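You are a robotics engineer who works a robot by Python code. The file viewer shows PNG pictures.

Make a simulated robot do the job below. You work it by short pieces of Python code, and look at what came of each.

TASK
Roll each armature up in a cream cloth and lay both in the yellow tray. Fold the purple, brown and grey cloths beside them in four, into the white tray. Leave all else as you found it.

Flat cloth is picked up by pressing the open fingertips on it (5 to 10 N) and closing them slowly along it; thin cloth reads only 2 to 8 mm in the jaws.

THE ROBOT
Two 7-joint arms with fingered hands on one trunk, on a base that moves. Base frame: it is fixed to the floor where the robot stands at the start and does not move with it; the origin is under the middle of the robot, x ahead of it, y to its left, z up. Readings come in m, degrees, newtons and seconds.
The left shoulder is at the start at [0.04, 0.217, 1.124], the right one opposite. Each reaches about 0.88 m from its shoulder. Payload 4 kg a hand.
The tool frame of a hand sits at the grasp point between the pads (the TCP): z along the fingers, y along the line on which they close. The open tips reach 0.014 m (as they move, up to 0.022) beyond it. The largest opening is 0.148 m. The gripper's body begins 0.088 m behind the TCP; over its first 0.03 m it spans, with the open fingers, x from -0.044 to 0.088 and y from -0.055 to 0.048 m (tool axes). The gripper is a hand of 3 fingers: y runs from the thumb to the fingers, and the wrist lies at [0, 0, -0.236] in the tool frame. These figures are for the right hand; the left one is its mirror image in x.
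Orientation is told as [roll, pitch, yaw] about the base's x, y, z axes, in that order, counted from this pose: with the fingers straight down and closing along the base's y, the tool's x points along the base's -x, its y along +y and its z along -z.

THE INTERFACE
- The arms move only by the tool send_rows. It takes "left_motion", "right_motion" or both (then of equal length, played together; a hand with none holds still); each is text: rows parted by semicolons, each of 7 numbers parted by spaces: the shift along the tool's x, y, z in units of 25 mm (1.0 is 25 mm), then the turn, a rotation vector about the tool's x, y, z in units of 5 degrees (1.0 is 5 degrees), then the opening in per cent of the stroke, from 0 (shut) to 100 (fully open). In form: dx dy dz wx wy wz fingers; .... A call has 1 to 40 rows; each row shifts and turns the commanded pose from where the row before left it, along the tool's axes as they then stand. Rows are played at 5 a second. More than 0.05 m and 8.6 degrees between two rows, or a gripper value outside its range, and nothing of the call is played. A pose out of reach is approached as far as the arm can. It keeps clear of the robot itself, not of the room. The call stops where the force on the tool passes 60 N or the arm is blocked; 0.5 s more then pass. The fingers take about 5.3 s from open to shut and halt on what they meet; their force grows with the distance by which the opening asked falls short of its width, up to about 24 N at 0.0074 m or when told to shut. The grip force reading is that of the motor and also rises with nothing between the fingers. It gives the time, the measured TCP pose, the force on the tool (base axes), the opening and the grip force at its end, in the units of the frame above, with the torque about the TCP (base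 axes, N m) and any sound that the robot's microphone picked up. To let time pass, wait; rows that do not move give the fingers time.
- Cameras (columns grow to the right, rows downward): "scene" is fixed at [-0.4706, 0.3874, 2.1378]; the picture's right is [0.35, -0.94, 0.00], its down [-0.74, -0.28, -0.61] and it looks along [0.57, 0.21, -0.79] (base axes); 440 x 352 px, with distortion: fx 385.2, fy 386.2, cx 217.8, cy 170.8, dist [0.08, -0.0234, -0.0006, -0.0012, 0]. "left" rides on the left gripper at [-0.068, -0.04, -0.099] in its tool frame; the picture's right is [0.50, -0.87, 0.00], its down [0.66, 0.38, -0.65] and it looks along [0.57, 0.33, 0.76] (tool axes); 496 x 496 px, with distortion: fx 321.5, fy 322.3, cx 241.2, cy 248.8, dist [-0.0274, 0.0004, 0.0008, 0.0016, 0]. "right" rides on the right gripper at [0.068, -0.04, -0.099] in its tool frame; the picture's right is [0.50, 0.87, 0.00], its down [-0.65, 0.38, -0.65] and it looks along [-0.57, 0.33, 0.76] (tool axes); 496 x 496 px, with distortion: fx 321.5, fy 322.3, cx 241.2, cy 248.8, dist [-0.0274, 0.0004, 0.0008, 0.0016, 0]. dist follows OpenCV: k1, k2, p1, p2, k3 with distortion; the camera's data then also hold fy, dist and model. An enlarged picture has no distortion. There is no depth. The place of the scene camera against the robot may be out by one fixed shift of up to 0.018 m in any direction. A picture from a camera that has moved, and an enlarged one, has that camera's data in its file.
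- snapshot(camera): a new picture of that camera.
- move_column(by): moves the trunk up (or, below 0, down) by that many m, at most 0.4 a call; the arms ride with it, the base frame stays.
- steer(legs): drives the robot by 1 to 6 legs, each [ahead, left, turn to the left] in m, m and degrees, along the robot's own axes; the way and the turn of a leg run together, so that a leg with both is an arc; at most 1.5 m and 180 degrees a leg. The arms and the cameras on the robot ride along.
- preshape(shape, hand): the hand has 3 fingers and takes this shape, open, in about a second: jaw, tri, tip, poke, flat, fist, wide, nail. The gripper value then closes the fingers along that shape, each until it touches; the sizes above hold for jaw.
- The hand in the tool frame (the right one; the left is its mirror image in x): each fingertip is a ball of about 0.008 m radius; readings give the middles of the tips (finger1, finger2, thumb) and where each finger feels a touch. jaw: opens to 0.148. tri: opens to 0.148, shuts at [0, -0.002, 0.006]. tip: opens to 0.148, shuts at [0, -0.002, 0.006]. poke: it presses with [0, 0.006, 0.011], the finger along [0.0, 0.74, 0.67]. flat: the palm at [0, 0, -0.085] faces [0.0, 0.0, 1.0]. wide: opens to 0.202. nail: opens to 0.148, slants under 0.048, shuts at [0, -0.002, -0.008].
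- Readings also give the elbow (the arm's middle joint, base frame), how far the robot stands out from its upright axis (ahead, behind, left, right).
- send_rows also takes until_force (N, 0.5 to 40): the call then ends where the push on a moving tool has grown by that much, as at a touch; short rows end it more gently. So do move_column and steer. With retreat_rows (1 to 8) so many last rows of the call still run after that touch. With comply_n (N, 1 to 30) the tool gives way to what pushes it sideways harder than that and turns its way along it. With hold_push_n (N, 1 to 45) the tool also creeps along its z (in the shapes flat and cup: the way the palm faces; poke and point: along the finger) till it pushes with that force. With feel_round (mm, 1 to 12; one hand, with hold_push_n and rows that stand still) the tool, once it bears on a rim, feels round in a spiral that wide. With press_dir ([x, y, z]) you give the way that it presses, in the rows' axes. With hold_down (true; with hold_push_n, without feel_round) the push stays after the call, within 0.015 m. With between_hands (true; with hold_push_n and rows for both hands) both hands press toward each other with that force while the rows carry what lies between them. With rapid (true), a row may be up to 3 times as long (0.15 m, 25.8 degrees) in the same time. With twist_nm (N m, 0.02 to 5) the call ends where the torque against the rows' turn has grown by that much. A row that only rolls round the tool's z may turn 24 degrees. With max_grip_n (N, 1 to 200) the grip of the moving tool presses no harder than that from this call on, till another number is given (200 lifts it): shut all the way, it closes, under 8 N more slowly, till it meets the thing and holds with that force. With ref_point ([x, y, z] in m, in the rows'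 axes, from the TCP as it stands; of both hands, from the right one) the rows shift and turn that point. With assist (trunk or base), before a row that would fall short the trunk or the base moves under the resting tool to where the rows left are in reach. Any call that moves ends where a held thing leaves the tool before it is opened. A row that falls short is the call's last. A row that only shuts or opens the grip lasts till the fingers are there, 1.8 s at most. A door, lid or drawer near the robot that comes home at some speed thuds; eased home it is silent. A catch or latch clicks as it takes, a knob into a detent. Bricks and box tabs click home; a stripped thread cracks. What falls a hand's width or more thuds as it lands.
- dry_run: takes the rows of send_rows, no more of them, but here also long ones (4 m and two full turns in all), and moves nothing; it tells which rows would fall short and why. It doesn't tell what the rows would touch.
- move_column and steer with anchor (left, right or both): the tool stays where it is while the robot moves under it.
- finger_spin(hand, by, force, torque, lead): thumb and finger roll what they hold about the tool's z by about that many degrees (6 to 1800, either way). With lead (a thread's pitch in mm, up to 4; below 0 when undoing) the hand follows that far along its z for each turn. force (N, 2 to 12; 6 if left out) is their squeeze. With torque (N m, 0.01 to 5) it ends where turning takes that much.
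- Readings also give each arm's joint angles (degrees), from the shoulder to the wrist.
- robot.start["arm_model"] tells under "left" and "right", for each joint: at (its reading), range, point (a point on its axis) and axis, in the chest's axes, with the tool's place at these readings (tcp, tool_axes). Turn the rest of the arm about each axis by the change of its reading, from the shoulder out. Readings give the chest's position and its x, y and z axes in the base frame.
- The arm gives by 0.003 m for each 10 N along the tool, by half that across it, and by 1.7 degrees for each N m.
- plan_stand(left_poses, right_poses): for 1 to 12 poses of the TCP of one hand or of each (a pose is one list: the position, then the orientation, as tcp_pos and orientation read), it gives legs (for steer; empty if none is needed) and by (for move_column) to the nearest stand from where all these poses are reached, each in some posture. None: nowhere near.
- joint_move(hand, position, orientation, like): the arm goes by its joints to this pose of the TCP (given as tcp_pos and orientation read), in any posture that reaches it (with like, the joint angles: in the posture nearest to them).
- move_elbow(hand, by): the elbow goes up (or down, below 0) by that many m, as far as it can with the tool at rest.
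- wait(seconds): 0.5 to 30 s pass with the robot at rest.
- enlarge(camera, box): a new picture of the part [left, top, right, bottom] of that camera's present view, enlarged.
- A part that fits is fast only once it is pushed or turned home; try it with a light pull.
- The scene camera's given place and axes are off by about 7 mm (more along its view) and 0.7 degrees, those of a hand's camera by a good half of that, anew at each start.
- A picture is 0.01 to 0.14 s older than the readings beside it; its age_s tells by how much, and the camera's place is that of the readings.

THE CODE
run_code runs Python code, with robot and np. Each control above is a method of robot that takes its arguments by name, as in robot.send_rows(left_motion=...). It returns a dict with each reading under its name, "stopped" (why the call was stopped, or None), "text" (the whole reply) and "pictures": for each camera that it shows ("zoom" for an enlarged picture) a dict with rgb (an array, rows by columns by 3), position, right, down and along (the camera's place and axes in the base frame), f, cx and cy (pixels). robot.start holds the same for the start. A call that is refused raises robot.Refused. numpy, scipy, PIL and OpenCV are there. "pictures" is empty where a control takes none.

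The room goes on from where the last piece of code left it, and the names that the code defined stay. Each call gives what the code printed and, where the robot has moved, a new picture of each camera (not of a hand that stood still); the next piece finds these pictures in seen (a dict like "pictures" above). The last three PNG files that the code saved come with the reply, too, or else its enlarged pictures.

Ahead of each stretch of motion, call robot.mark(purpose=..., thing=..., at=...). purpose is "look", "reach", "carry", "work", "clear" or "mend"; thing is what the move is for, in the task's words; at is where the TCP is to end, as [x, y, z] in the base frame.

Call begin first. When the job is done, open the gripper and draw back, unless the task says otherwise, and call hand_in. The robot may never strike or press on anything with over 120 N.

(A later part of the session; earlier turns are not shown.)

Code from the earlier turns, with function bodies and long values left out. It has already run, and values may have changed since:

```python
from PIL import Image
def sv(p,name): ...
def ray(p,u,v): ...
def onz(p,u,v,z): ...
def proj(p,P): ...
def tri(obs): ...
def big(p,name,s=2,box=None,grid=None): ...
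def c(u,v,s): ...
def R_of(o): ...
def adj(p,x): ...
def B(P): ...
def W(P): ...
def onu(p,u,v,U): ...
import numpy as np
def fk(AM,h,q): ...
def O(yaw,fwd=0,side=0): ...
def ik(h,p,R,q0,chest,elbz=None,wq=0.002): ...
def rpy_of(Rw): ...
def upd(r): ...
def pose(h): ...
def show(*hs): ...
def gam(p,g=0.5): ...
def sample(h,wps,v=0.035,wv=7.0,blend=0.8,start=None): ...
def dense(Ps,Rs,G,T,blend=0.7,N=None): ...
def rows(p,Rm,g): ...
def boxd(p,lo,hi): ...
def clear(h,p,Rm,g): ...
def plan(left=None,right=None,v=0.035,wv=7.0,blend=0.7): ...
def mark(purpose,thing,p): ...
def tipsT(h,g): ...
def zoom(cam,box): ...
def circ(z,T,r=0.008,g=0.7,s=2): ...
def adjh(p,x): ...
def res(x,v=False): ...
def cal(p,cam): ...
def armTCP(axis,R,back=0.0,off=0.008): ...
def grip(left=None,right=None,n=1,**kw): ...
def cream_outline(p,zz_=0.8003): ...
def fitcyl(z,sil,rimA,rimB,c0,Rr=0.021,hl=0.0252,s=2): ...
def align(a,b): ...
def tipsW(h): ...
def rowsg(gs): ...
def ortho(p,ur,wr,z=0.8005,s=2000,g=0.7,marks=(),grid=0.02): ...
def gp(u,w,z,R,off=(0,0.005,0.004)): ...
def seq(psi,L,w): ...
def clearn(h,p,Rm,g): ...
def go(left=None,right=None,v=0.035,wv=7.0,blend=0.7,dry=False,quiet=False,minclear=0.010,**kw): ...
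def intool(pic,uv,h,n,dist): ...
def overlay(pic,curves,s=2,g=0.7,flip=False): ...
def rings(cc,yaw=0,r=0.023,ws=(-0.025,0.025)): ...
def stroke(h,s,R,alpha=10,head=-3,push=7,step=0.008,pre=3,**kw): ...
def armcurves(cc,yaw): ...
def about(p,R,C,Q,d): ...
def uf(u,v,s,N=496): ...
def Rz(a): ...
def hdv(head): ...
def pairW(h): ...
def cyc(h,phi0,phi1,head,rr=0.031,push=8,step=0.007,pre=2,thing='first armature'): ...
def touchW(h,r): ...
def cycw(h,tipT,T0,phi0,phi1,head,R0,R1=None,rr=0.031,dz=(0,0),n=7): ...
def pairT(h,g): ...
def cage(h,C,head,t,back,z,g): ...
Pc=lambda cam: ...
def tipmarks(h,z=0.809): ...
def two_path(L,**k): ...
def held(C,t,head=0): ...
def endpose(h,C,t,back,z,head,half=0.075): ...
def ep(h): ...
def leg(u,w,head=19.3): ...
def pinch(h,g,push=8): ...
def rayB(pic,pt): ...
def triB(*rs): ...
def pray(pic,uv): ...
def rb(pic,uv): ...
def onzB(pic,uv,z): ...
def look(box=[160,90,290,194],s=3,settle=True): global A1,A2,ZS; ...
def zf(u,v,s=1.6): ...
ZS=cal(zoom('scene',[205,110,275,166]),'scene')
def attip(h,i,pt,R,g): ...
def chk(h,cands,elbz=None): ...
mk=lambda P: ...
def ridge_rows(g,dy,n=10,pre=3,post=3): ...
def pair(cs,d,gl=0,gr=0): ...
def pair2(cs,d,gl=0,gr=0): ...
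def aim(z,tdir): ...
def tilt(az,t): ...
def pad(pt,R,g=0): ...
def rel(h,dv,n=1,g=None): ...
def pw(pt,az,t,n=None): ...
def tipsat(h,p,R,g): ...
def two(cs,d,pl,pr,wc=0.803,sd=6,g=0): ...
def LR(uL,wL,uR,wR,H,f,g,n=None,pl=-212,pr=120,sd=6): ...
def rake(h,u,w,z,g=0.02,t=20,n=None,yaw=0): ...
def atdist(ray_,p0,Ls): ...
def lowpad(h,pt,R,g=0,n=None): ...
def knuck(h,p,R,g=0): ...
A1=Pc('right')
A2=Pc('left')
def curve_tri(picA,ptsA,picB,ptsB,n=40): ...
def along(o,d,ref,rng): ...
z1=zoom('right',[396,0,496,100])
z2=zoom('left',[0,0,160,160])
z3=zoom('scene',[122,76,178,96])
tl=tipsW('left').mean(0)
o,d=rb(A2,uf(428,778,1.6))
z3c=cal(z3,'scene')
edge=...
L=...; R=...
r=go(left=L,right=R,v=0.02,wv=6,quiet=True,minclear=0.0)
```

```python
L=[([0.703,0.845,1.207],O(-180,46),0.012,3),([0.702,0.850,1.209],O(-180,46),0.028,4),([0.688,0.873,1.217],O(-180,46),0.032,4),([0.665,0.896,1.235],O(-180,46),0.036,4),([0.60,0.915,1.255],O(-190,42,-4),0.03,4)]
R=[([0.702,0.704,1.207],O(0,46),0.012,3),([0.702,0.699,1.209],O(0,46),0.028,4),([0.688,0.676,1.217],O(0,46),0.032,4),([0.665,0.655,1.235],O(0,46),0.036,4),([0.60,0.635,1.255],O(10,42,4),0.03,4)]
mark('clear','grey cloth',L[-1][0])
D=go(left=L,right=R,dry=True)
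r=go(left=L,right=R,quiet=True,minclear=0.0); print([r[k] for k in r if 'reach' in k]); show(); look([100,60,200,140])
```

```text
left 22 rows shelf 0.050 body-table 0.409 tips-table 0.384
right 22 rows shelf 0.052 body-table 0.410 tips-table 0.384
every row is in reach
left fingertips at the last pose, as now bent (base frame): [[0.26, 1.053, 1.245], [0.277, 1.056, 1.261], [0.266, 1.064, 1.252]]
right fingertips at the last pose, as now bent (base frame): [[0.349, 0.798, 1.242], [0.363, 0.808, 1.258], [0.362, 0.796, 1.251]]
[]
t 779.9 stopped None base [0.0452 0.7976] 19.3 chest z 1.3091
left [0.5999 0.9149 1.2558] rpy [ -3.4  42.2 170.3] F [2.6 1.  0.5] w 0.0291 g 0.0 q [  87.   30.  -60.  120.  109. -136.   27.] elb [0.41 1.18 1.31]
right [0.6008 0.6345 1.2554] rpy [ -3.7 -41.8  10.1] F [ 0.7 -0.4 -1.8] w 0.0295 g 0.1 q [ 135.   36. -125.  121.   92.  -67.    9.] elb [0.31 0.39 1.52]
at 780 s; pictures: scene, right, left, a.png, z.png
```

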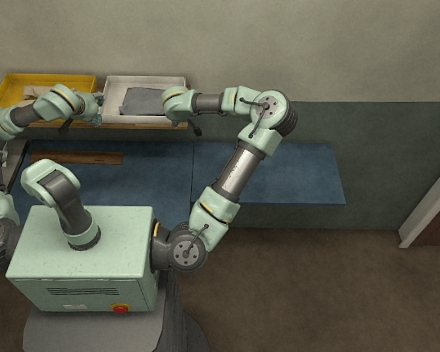

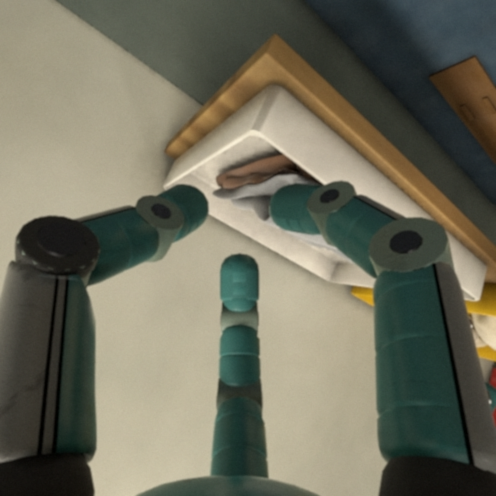

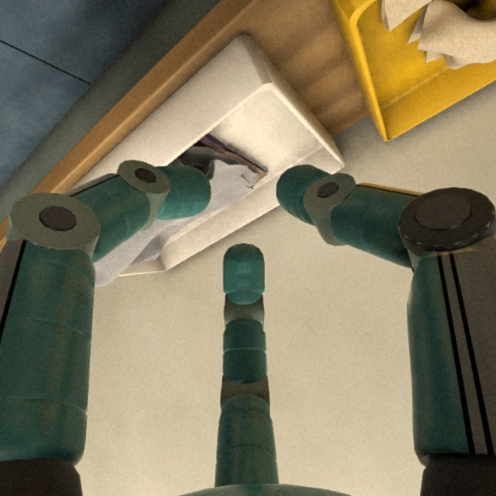

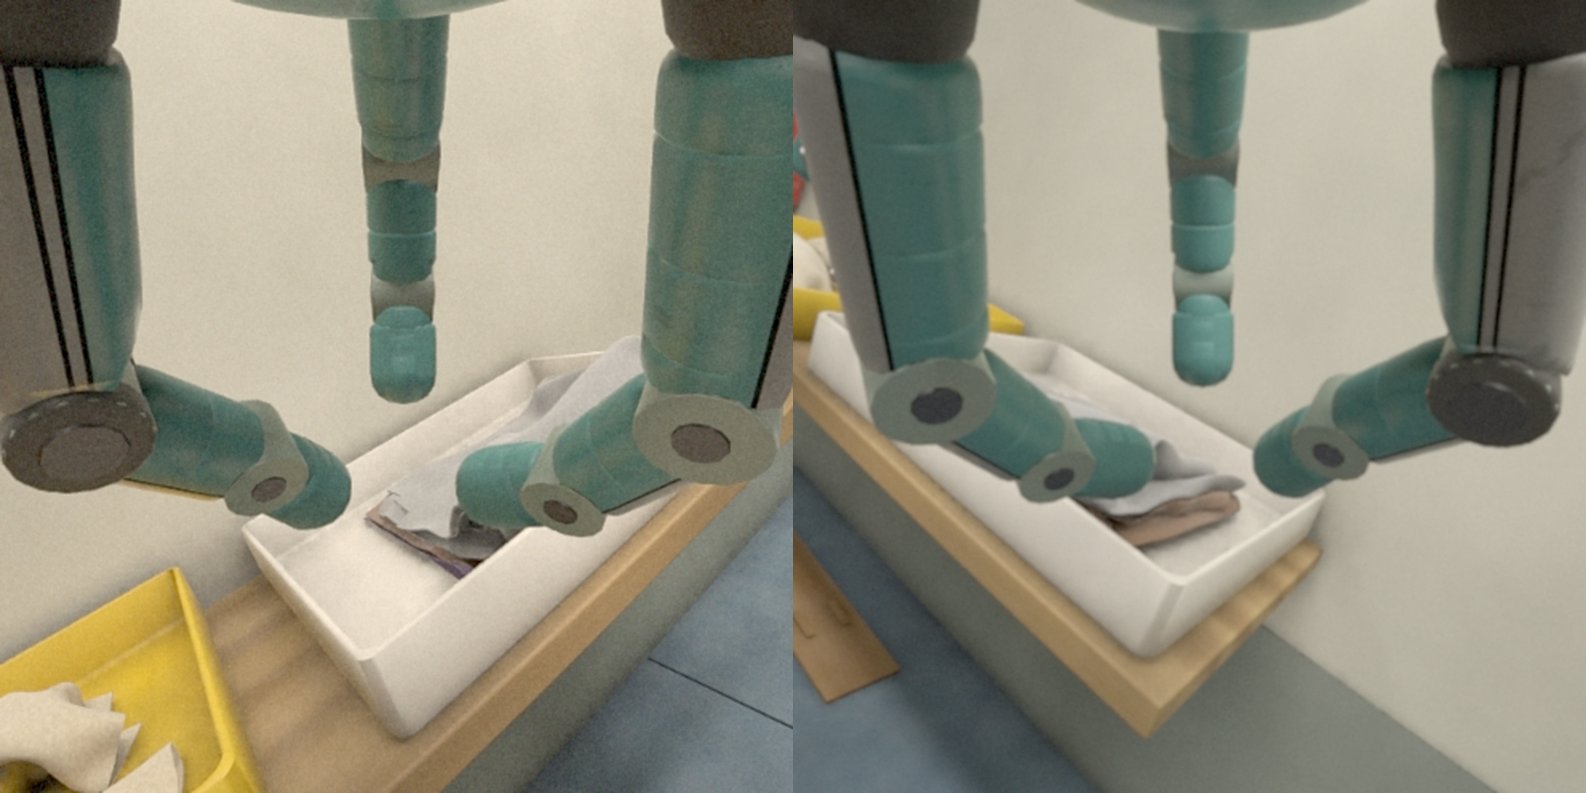

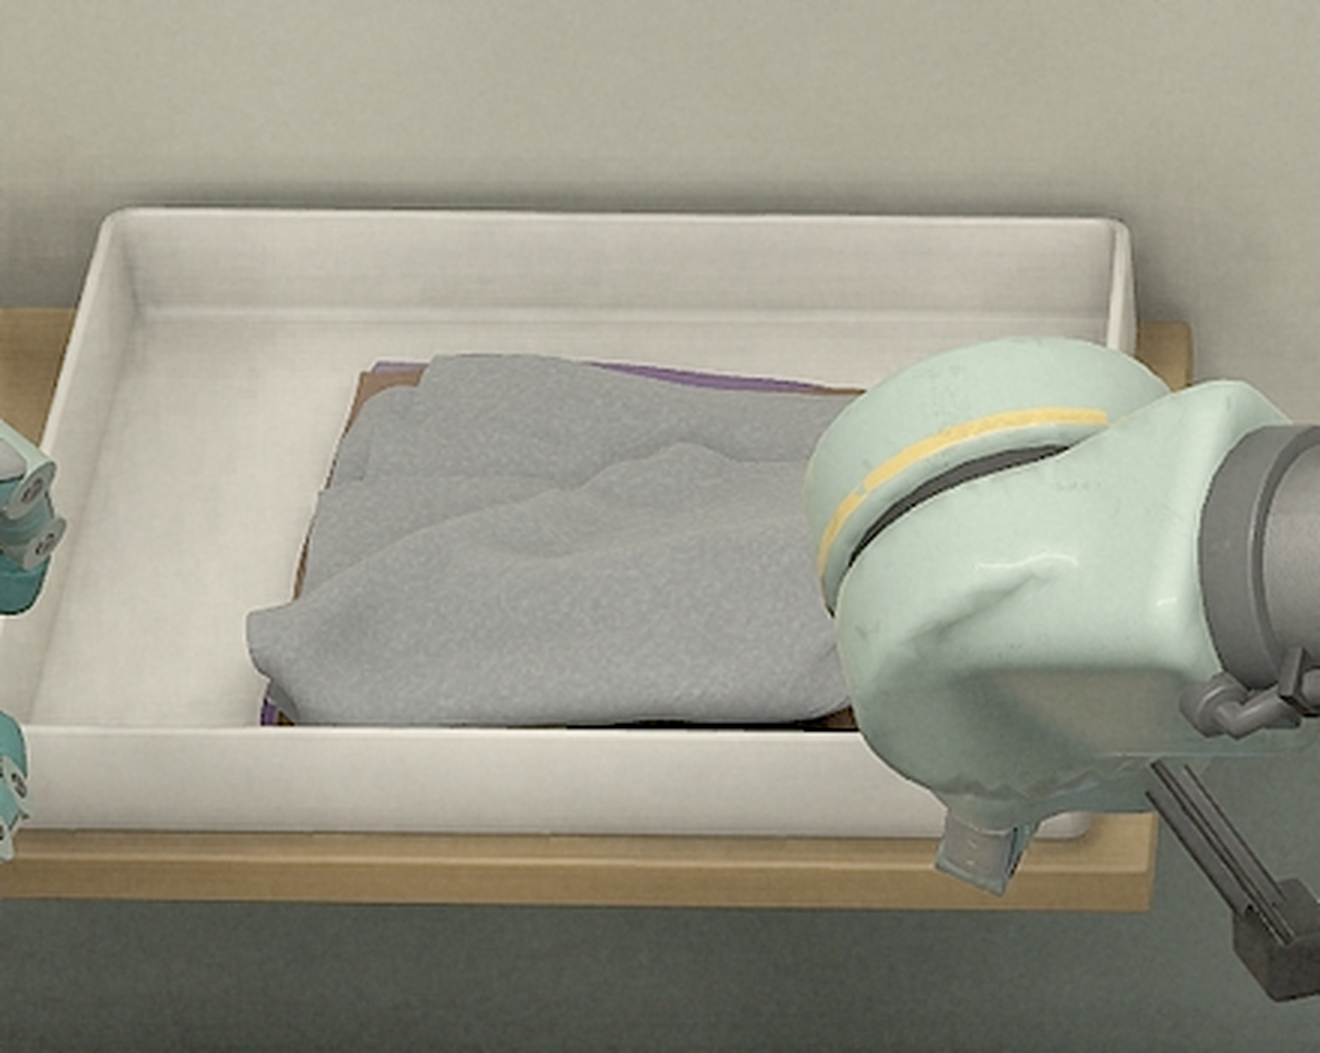

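```python
z3=cal(zoom('scene',[114,80,174,120]),'scene'); z1=zoom('left',[150,110,290,230]); z2=zoom('right',[190,130,320,240])
Image.fromarray(overlay(z3,[],3,1.0)).save('z.png')
Image.fromarray(np.hstack([overlay(z1,[],1.7,0.8,True),overlay(z2,[],1.7,0.8,True)])).save('a.png')
Image.fromarray(ortho(z3,(0.65,0.87),(0.66,0.90),1.17,3600,1.0)).save('b.png')
```

```text
at 780 s; pictures: z.png, a.png, b.png
```

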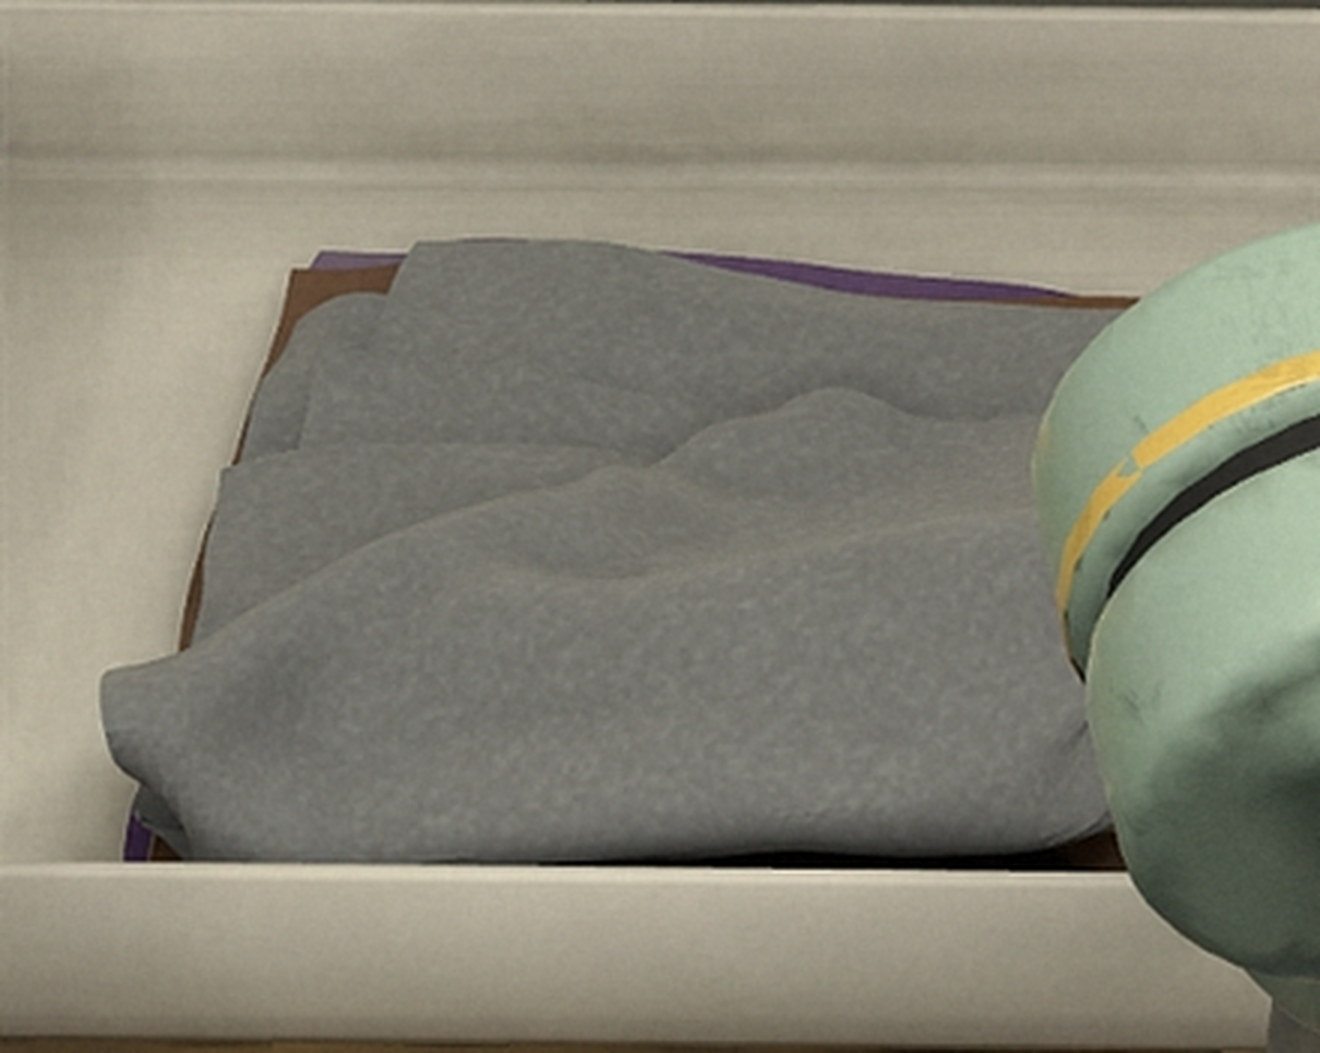

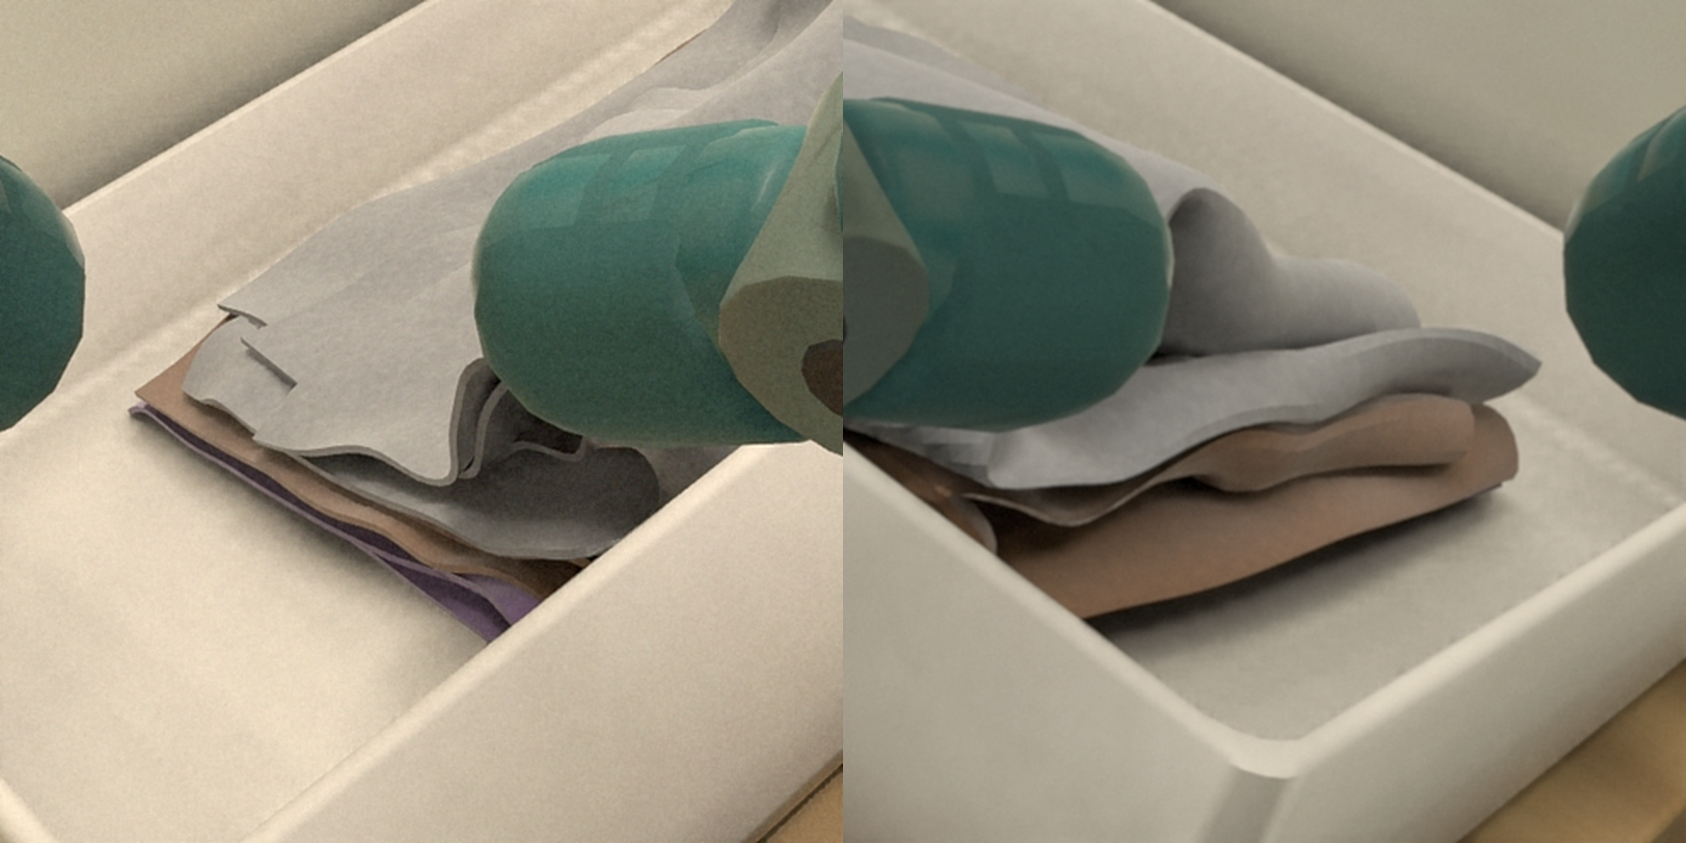

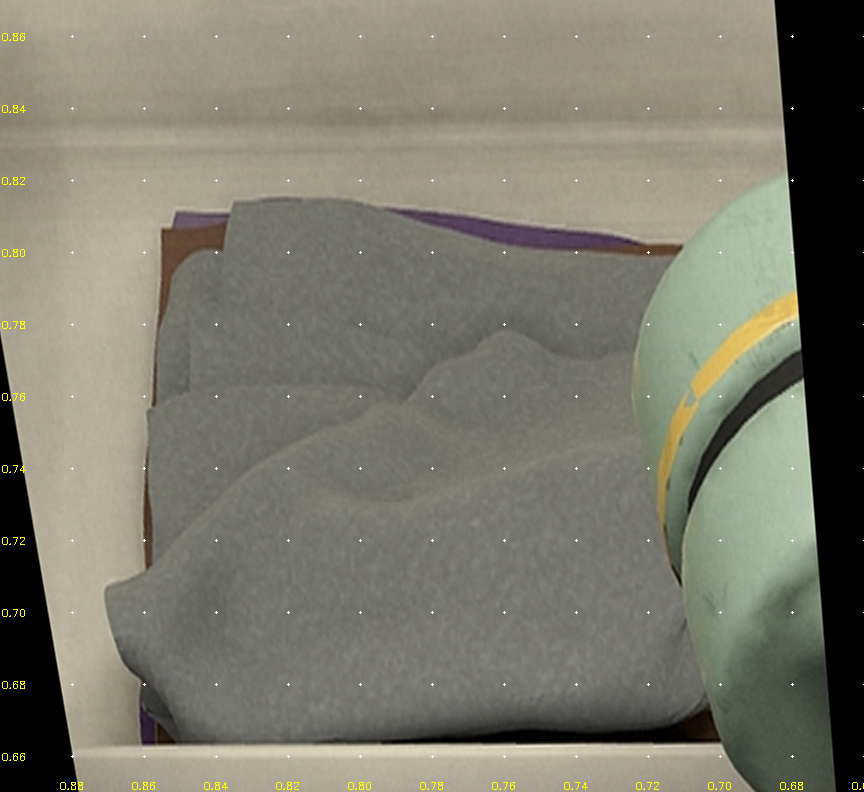

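```python
RP=O(0,2,22); RD=Rz(-32)@O(-270,32,0)
L=[([0.65,0.895,1.262],O(-225,36,-10),0.03,5),lowpad('left',[0.728,0.832,1.228],Rz(-32)@O(-258,32,0),0.03,9),lowpad('left',[0.742,0.817,1.198],RD,0.03,4)]
R=[([0.635,0.675,1.255],O(6,28,10),0.015,5),lowpad('right',[0.682,0.742,1.225],O(0,5,20),0,9),lowpad('right',[0.684,0.749,1.198],RP,0,4)]
D=go(left=L,right=R,dry=True)
mark('reach','grey cloth',L[-1][0])
r=go(left=L,right=R,quiet=True,minclear=0.0); print([r[k] for k in r if 'reach' in k]); show(); print(tipsW('left').round(3),tipsW('right').round(3)); look([100,60,200,140])
```

```text
left 21 rows shelf 0.069 body-table 0.452 tips-table 0.390
right 21 rows shelf 0.075 body-table 0.459 tips-table 0.390
every row is in reach
left fingertips at the last pose, as now bent (base frame): [[0.434, 1.036, 1.197], [0.426, 0.997, 1.198], [0.458, 1.01, 1.215]]
right fingertips at the last pose, as now bent (base frame): [[0.373, 0.944, 1.205], [0.41, 0.955, 1.206], [0.403, 0.919, 1.193]]
[]
t 784.7 stopped None base [0.0452 0.7976] 19.3 chest z 1.3092
left [0.7475 0.8137 1.2082] rpy [-31.7  -0.1  58.2] F [1.  0.8 1.9] w 0.0291 g 0.1 q [  76.    1.  -32.   65.   81. -122. -132.] elb [0.44 1.   1.25]
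right [0.6842 0.7539 1.2069] rpy [22.  -2.2 -0.9] F [-0.2 -1.   0.1] w 0.0 g 24.3 q [104.  15. -96.  54. 147. -96. -22.] elb [0.43 0.52 1.39]
[[0.752 0.835 1.197]
 [0.733 0.799 1.197]
 [0.766 0.802 1.215]] [[0.68  0.759 1.203]
 [0.69  0.759 1.203]
 [0.685 0.751 1.199]]
at 785 s; pictures: scene, right, left, a.png, z.png
```

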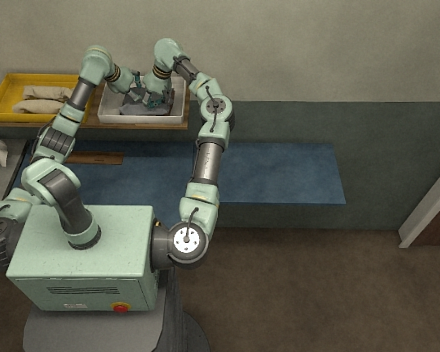

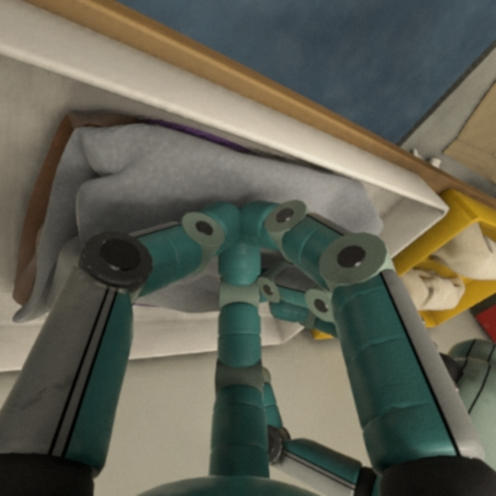

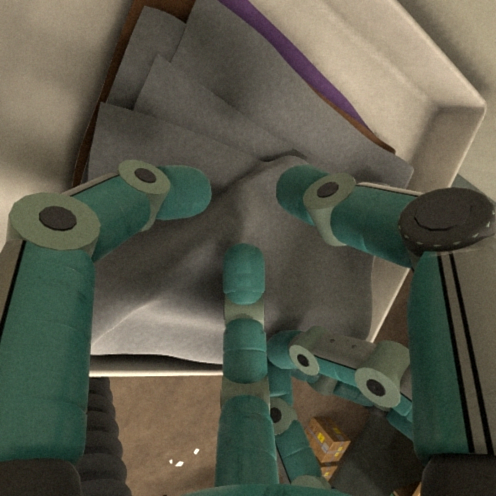

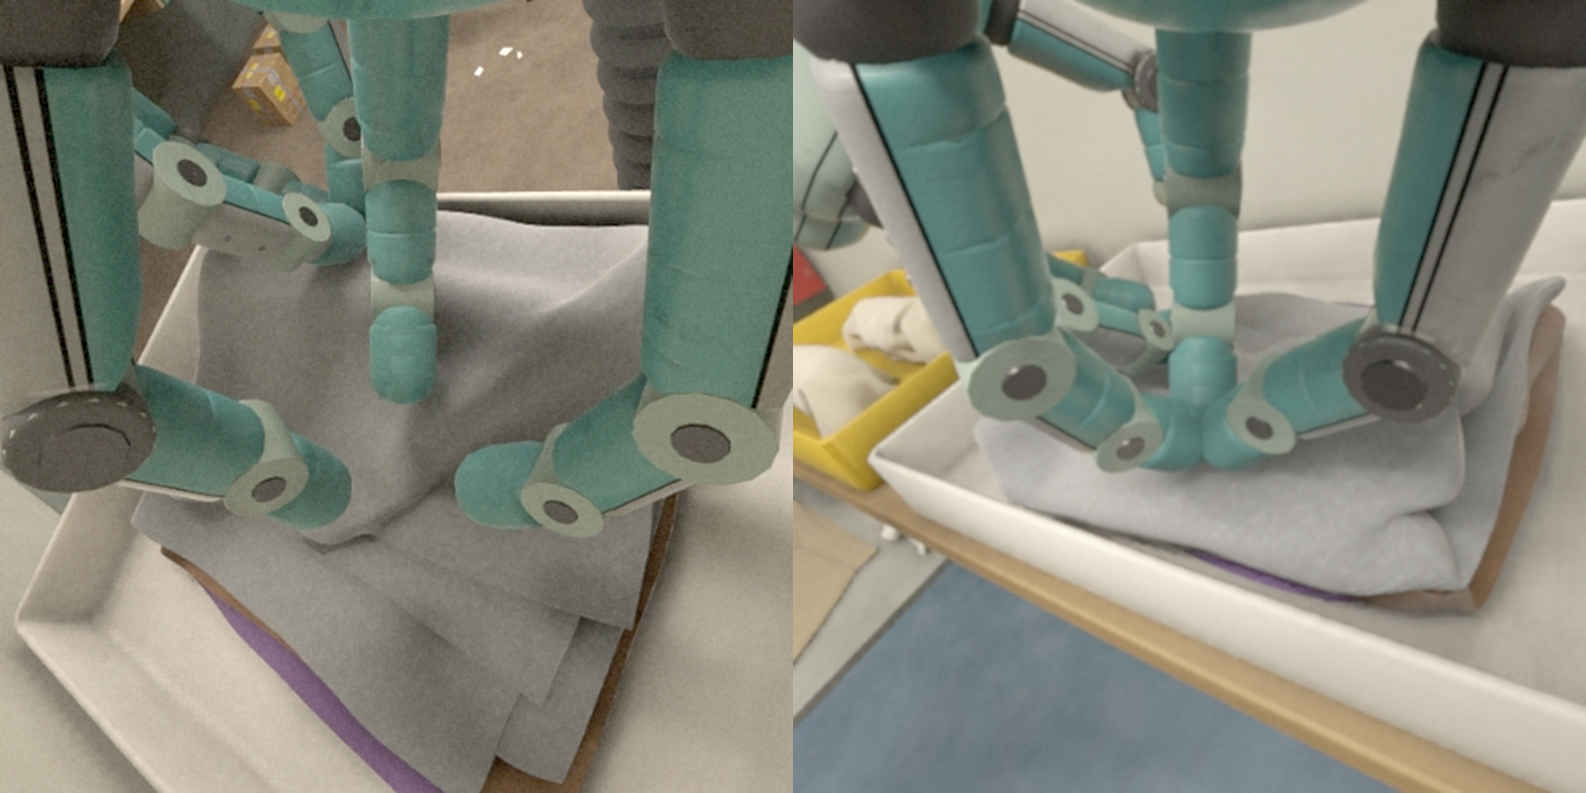

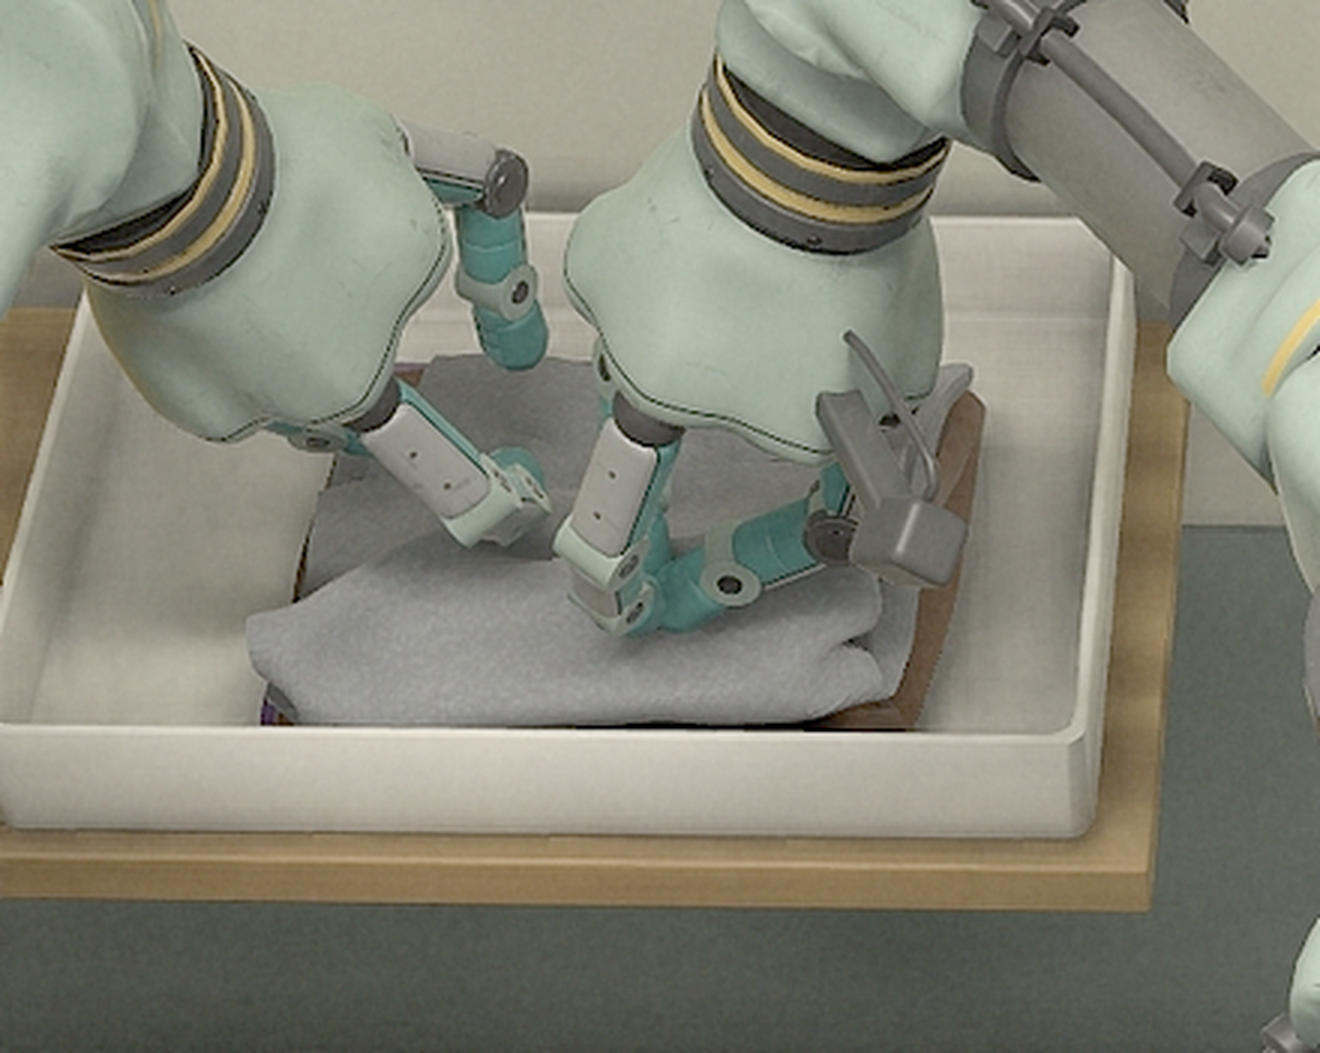

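```python
zp=z3
for nm,a,b in [('L4',(632,628),(220,470)),('L2',(470,800),(415,243)),('L1',(563,783),(305,315))]:
    print(nm,triB(rb(A2,uf(*a,1.6)),rb(zp,c(*b,3))))
print('L3',onzB(A2,uf(543,703,1.6),1.164).round(3))
o1=ortho(A2,(0.64,0.87),(0.66,0.90),1.166,3400,0.7,marks=tipsW('left')); o2=ortho(A1,(0.64,0.87),(0.66,0.90),1.166,3400,0.9,marks=tipsW('right'))
Image.fromarray(np.hstack([o1,o2])).save('b.png')
z1=zoom('right',[10,90,260,340]); Image.fromarray(overlay(z1,[],2,0.9,True)).save('a.png')
```

```text
L4 (array([0.7728, 0.8654, 1.1546]), [0.0004, 0.0004])
L2 (array([0.8291, 0.8402, 1.1562]), [0.0007, 0.0007])
L1 (array([0.8153, 0.8589, 1.1513]), [0.0015, 0.0015])
L3 [0.797 0.852 1.164]
at 785 s; pictures: b.png, a.png
```

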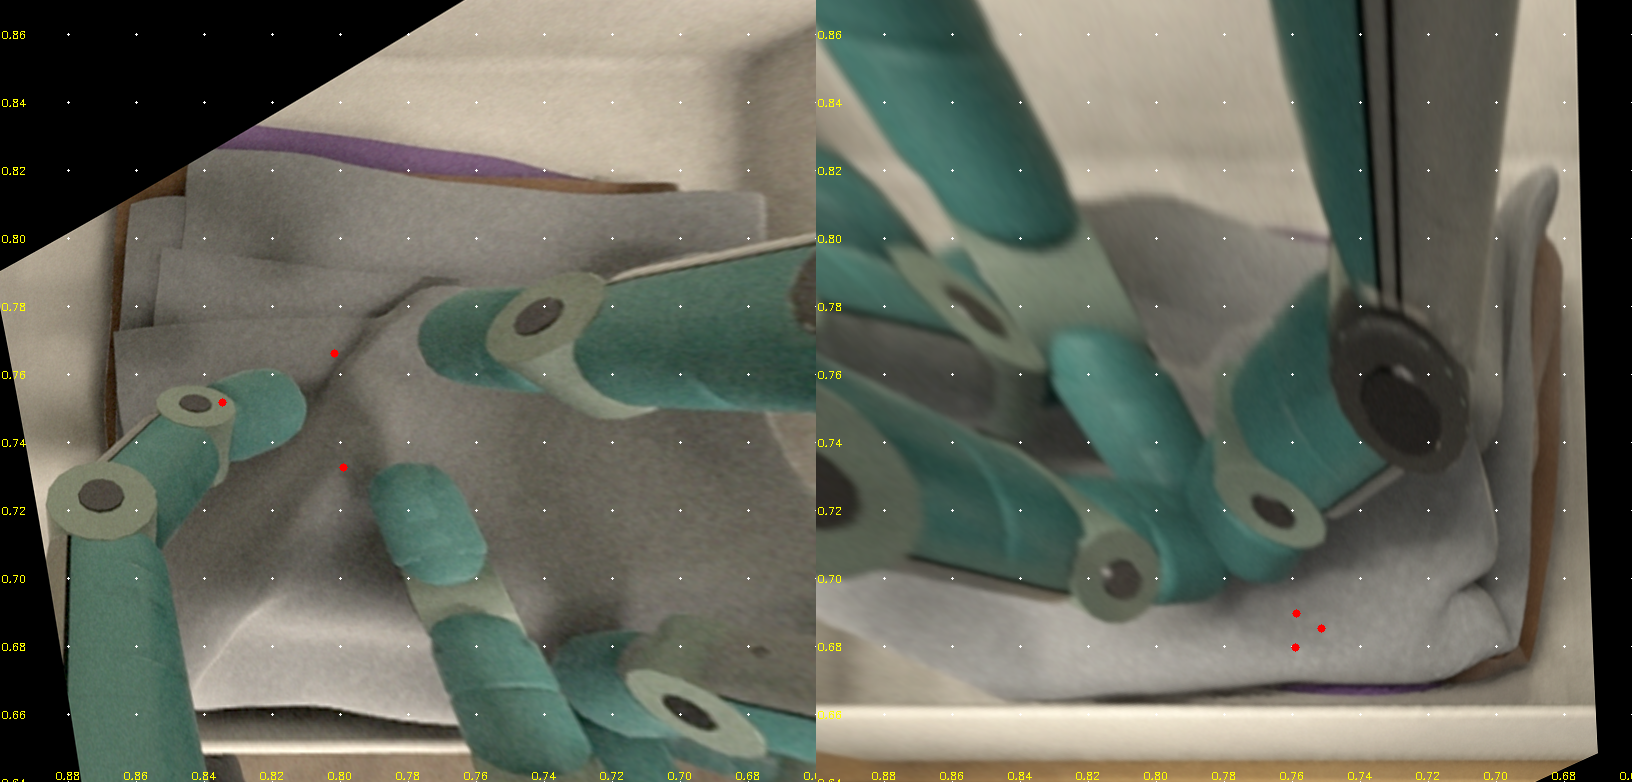

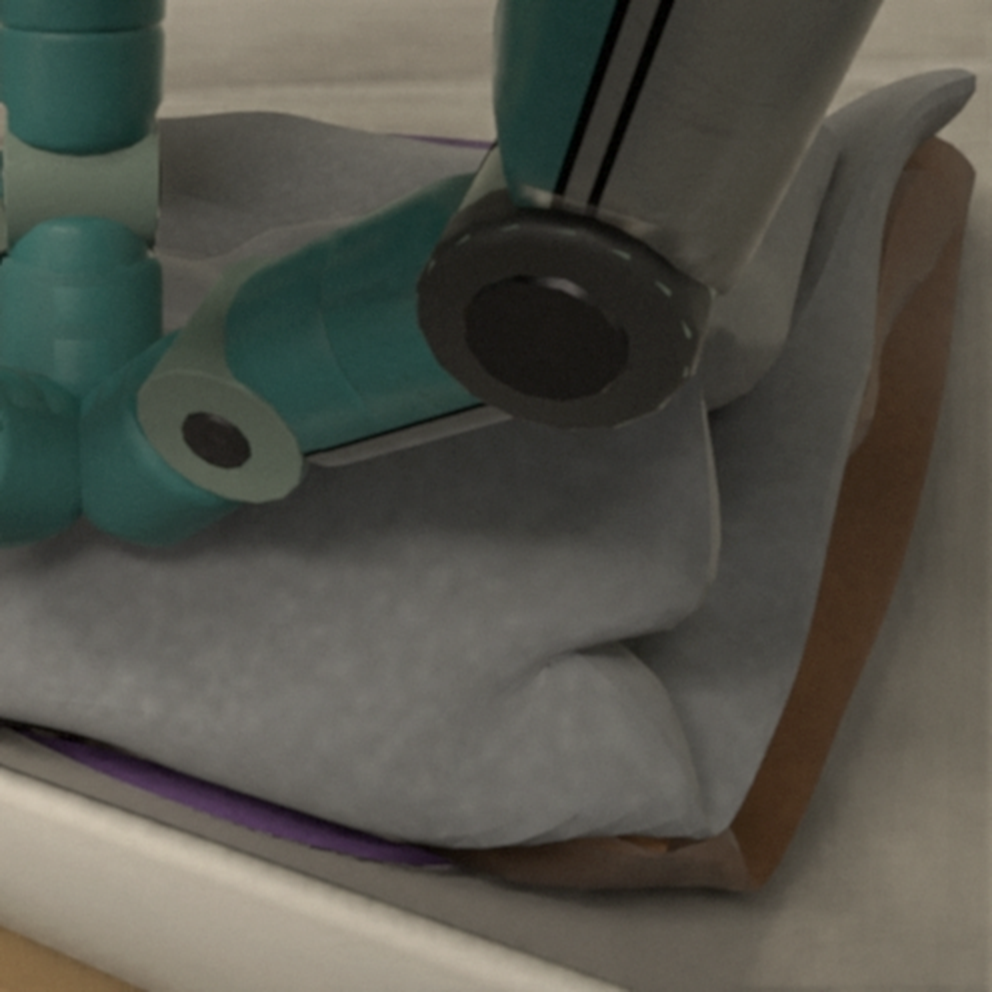

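```python
mark('work','grey cloth',[0.765,0.812,1.174])
L=[lowpad('left',[0.744,0.818,1.175],RD,0.03,3),lowpad('left',[0.747,0.818,1.1635],RD,0.03,3)]
r=go(left=L,quiet=True,minclear=0.0,v=0.01); show(); print(tipsW('left').round(4))
r=go(left=[lowpad('left',[0.765,0.816,1.1630],RD,0.03,5)],quiet=True,minclear=0.0,v=0.01); show(); print(tipsW('left').round(4)); look([100,60,200,140])
o1=ortho(A2,(0.64,0.87),(0.66,0.90),1.156,3400,0.7,marks=tipsW('left')); o2=ortho(A1,(0.64,0.87),(0.66,0.90),1.166,3400,0.9,marks=tipsW('right'))
Image.fromarray(np.hstack([o1,o2])).save('b.png')
```

```text
t 787.0 stopped None base [0.0452 0.7976] 19.3 chest z 1.3092
left [0.7527 0.8147 1.1743] rpy [-31.6  -0.1  57.8] F [1.2 0.7 2.3] w 0.0291 g 0.1 q [  73.    2.  -33.   65.   78. -117. -137.] elb [0.44 1.01 1.23]
right [0.6844 0.7538 1.207 ] rpy [22.1 -2.2 -1. ] F [-0.  -1.   0.2] w 0.0017 g 3.5 q [104.  15. -96.  54. 147. -96. -22.] elb [0.43 0.52 1.39]
[[0.757  0.8358 1.1631]
 [0.7376 0.8004 1.1635]
 [0.7714 0.8028 1.1807]]
t 788.9 stopped None base [0.0452 0.7976] 19.3 chest z 1.3092
left [0.7704 0.8124 1.1743] rpy [-32.2   0.   57.7] F [0.7 0.6 1.7] w 0.0291 g 0.1 q [  75.    0.  -33.   59.   75. -112. -142.] elb [0.44 1.   1.24]
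right [0.6844 0.7539 1.207 ] rpy [22.  -2.2 -1. ] F [-0.3 -1.1  0.3] w 0.0029 g 2.5 q [104.  15. -96.  54. 147. -96. -22.] elb [0.43 0.52 1.39]
[[0.7749 0.8334 1.163 ]
 [0.7554 0.798  1.1635]
 [0.789  0.8005 1.1809]]
at 789 s; pictures: scene, left, a.png, z.png, b.png
```

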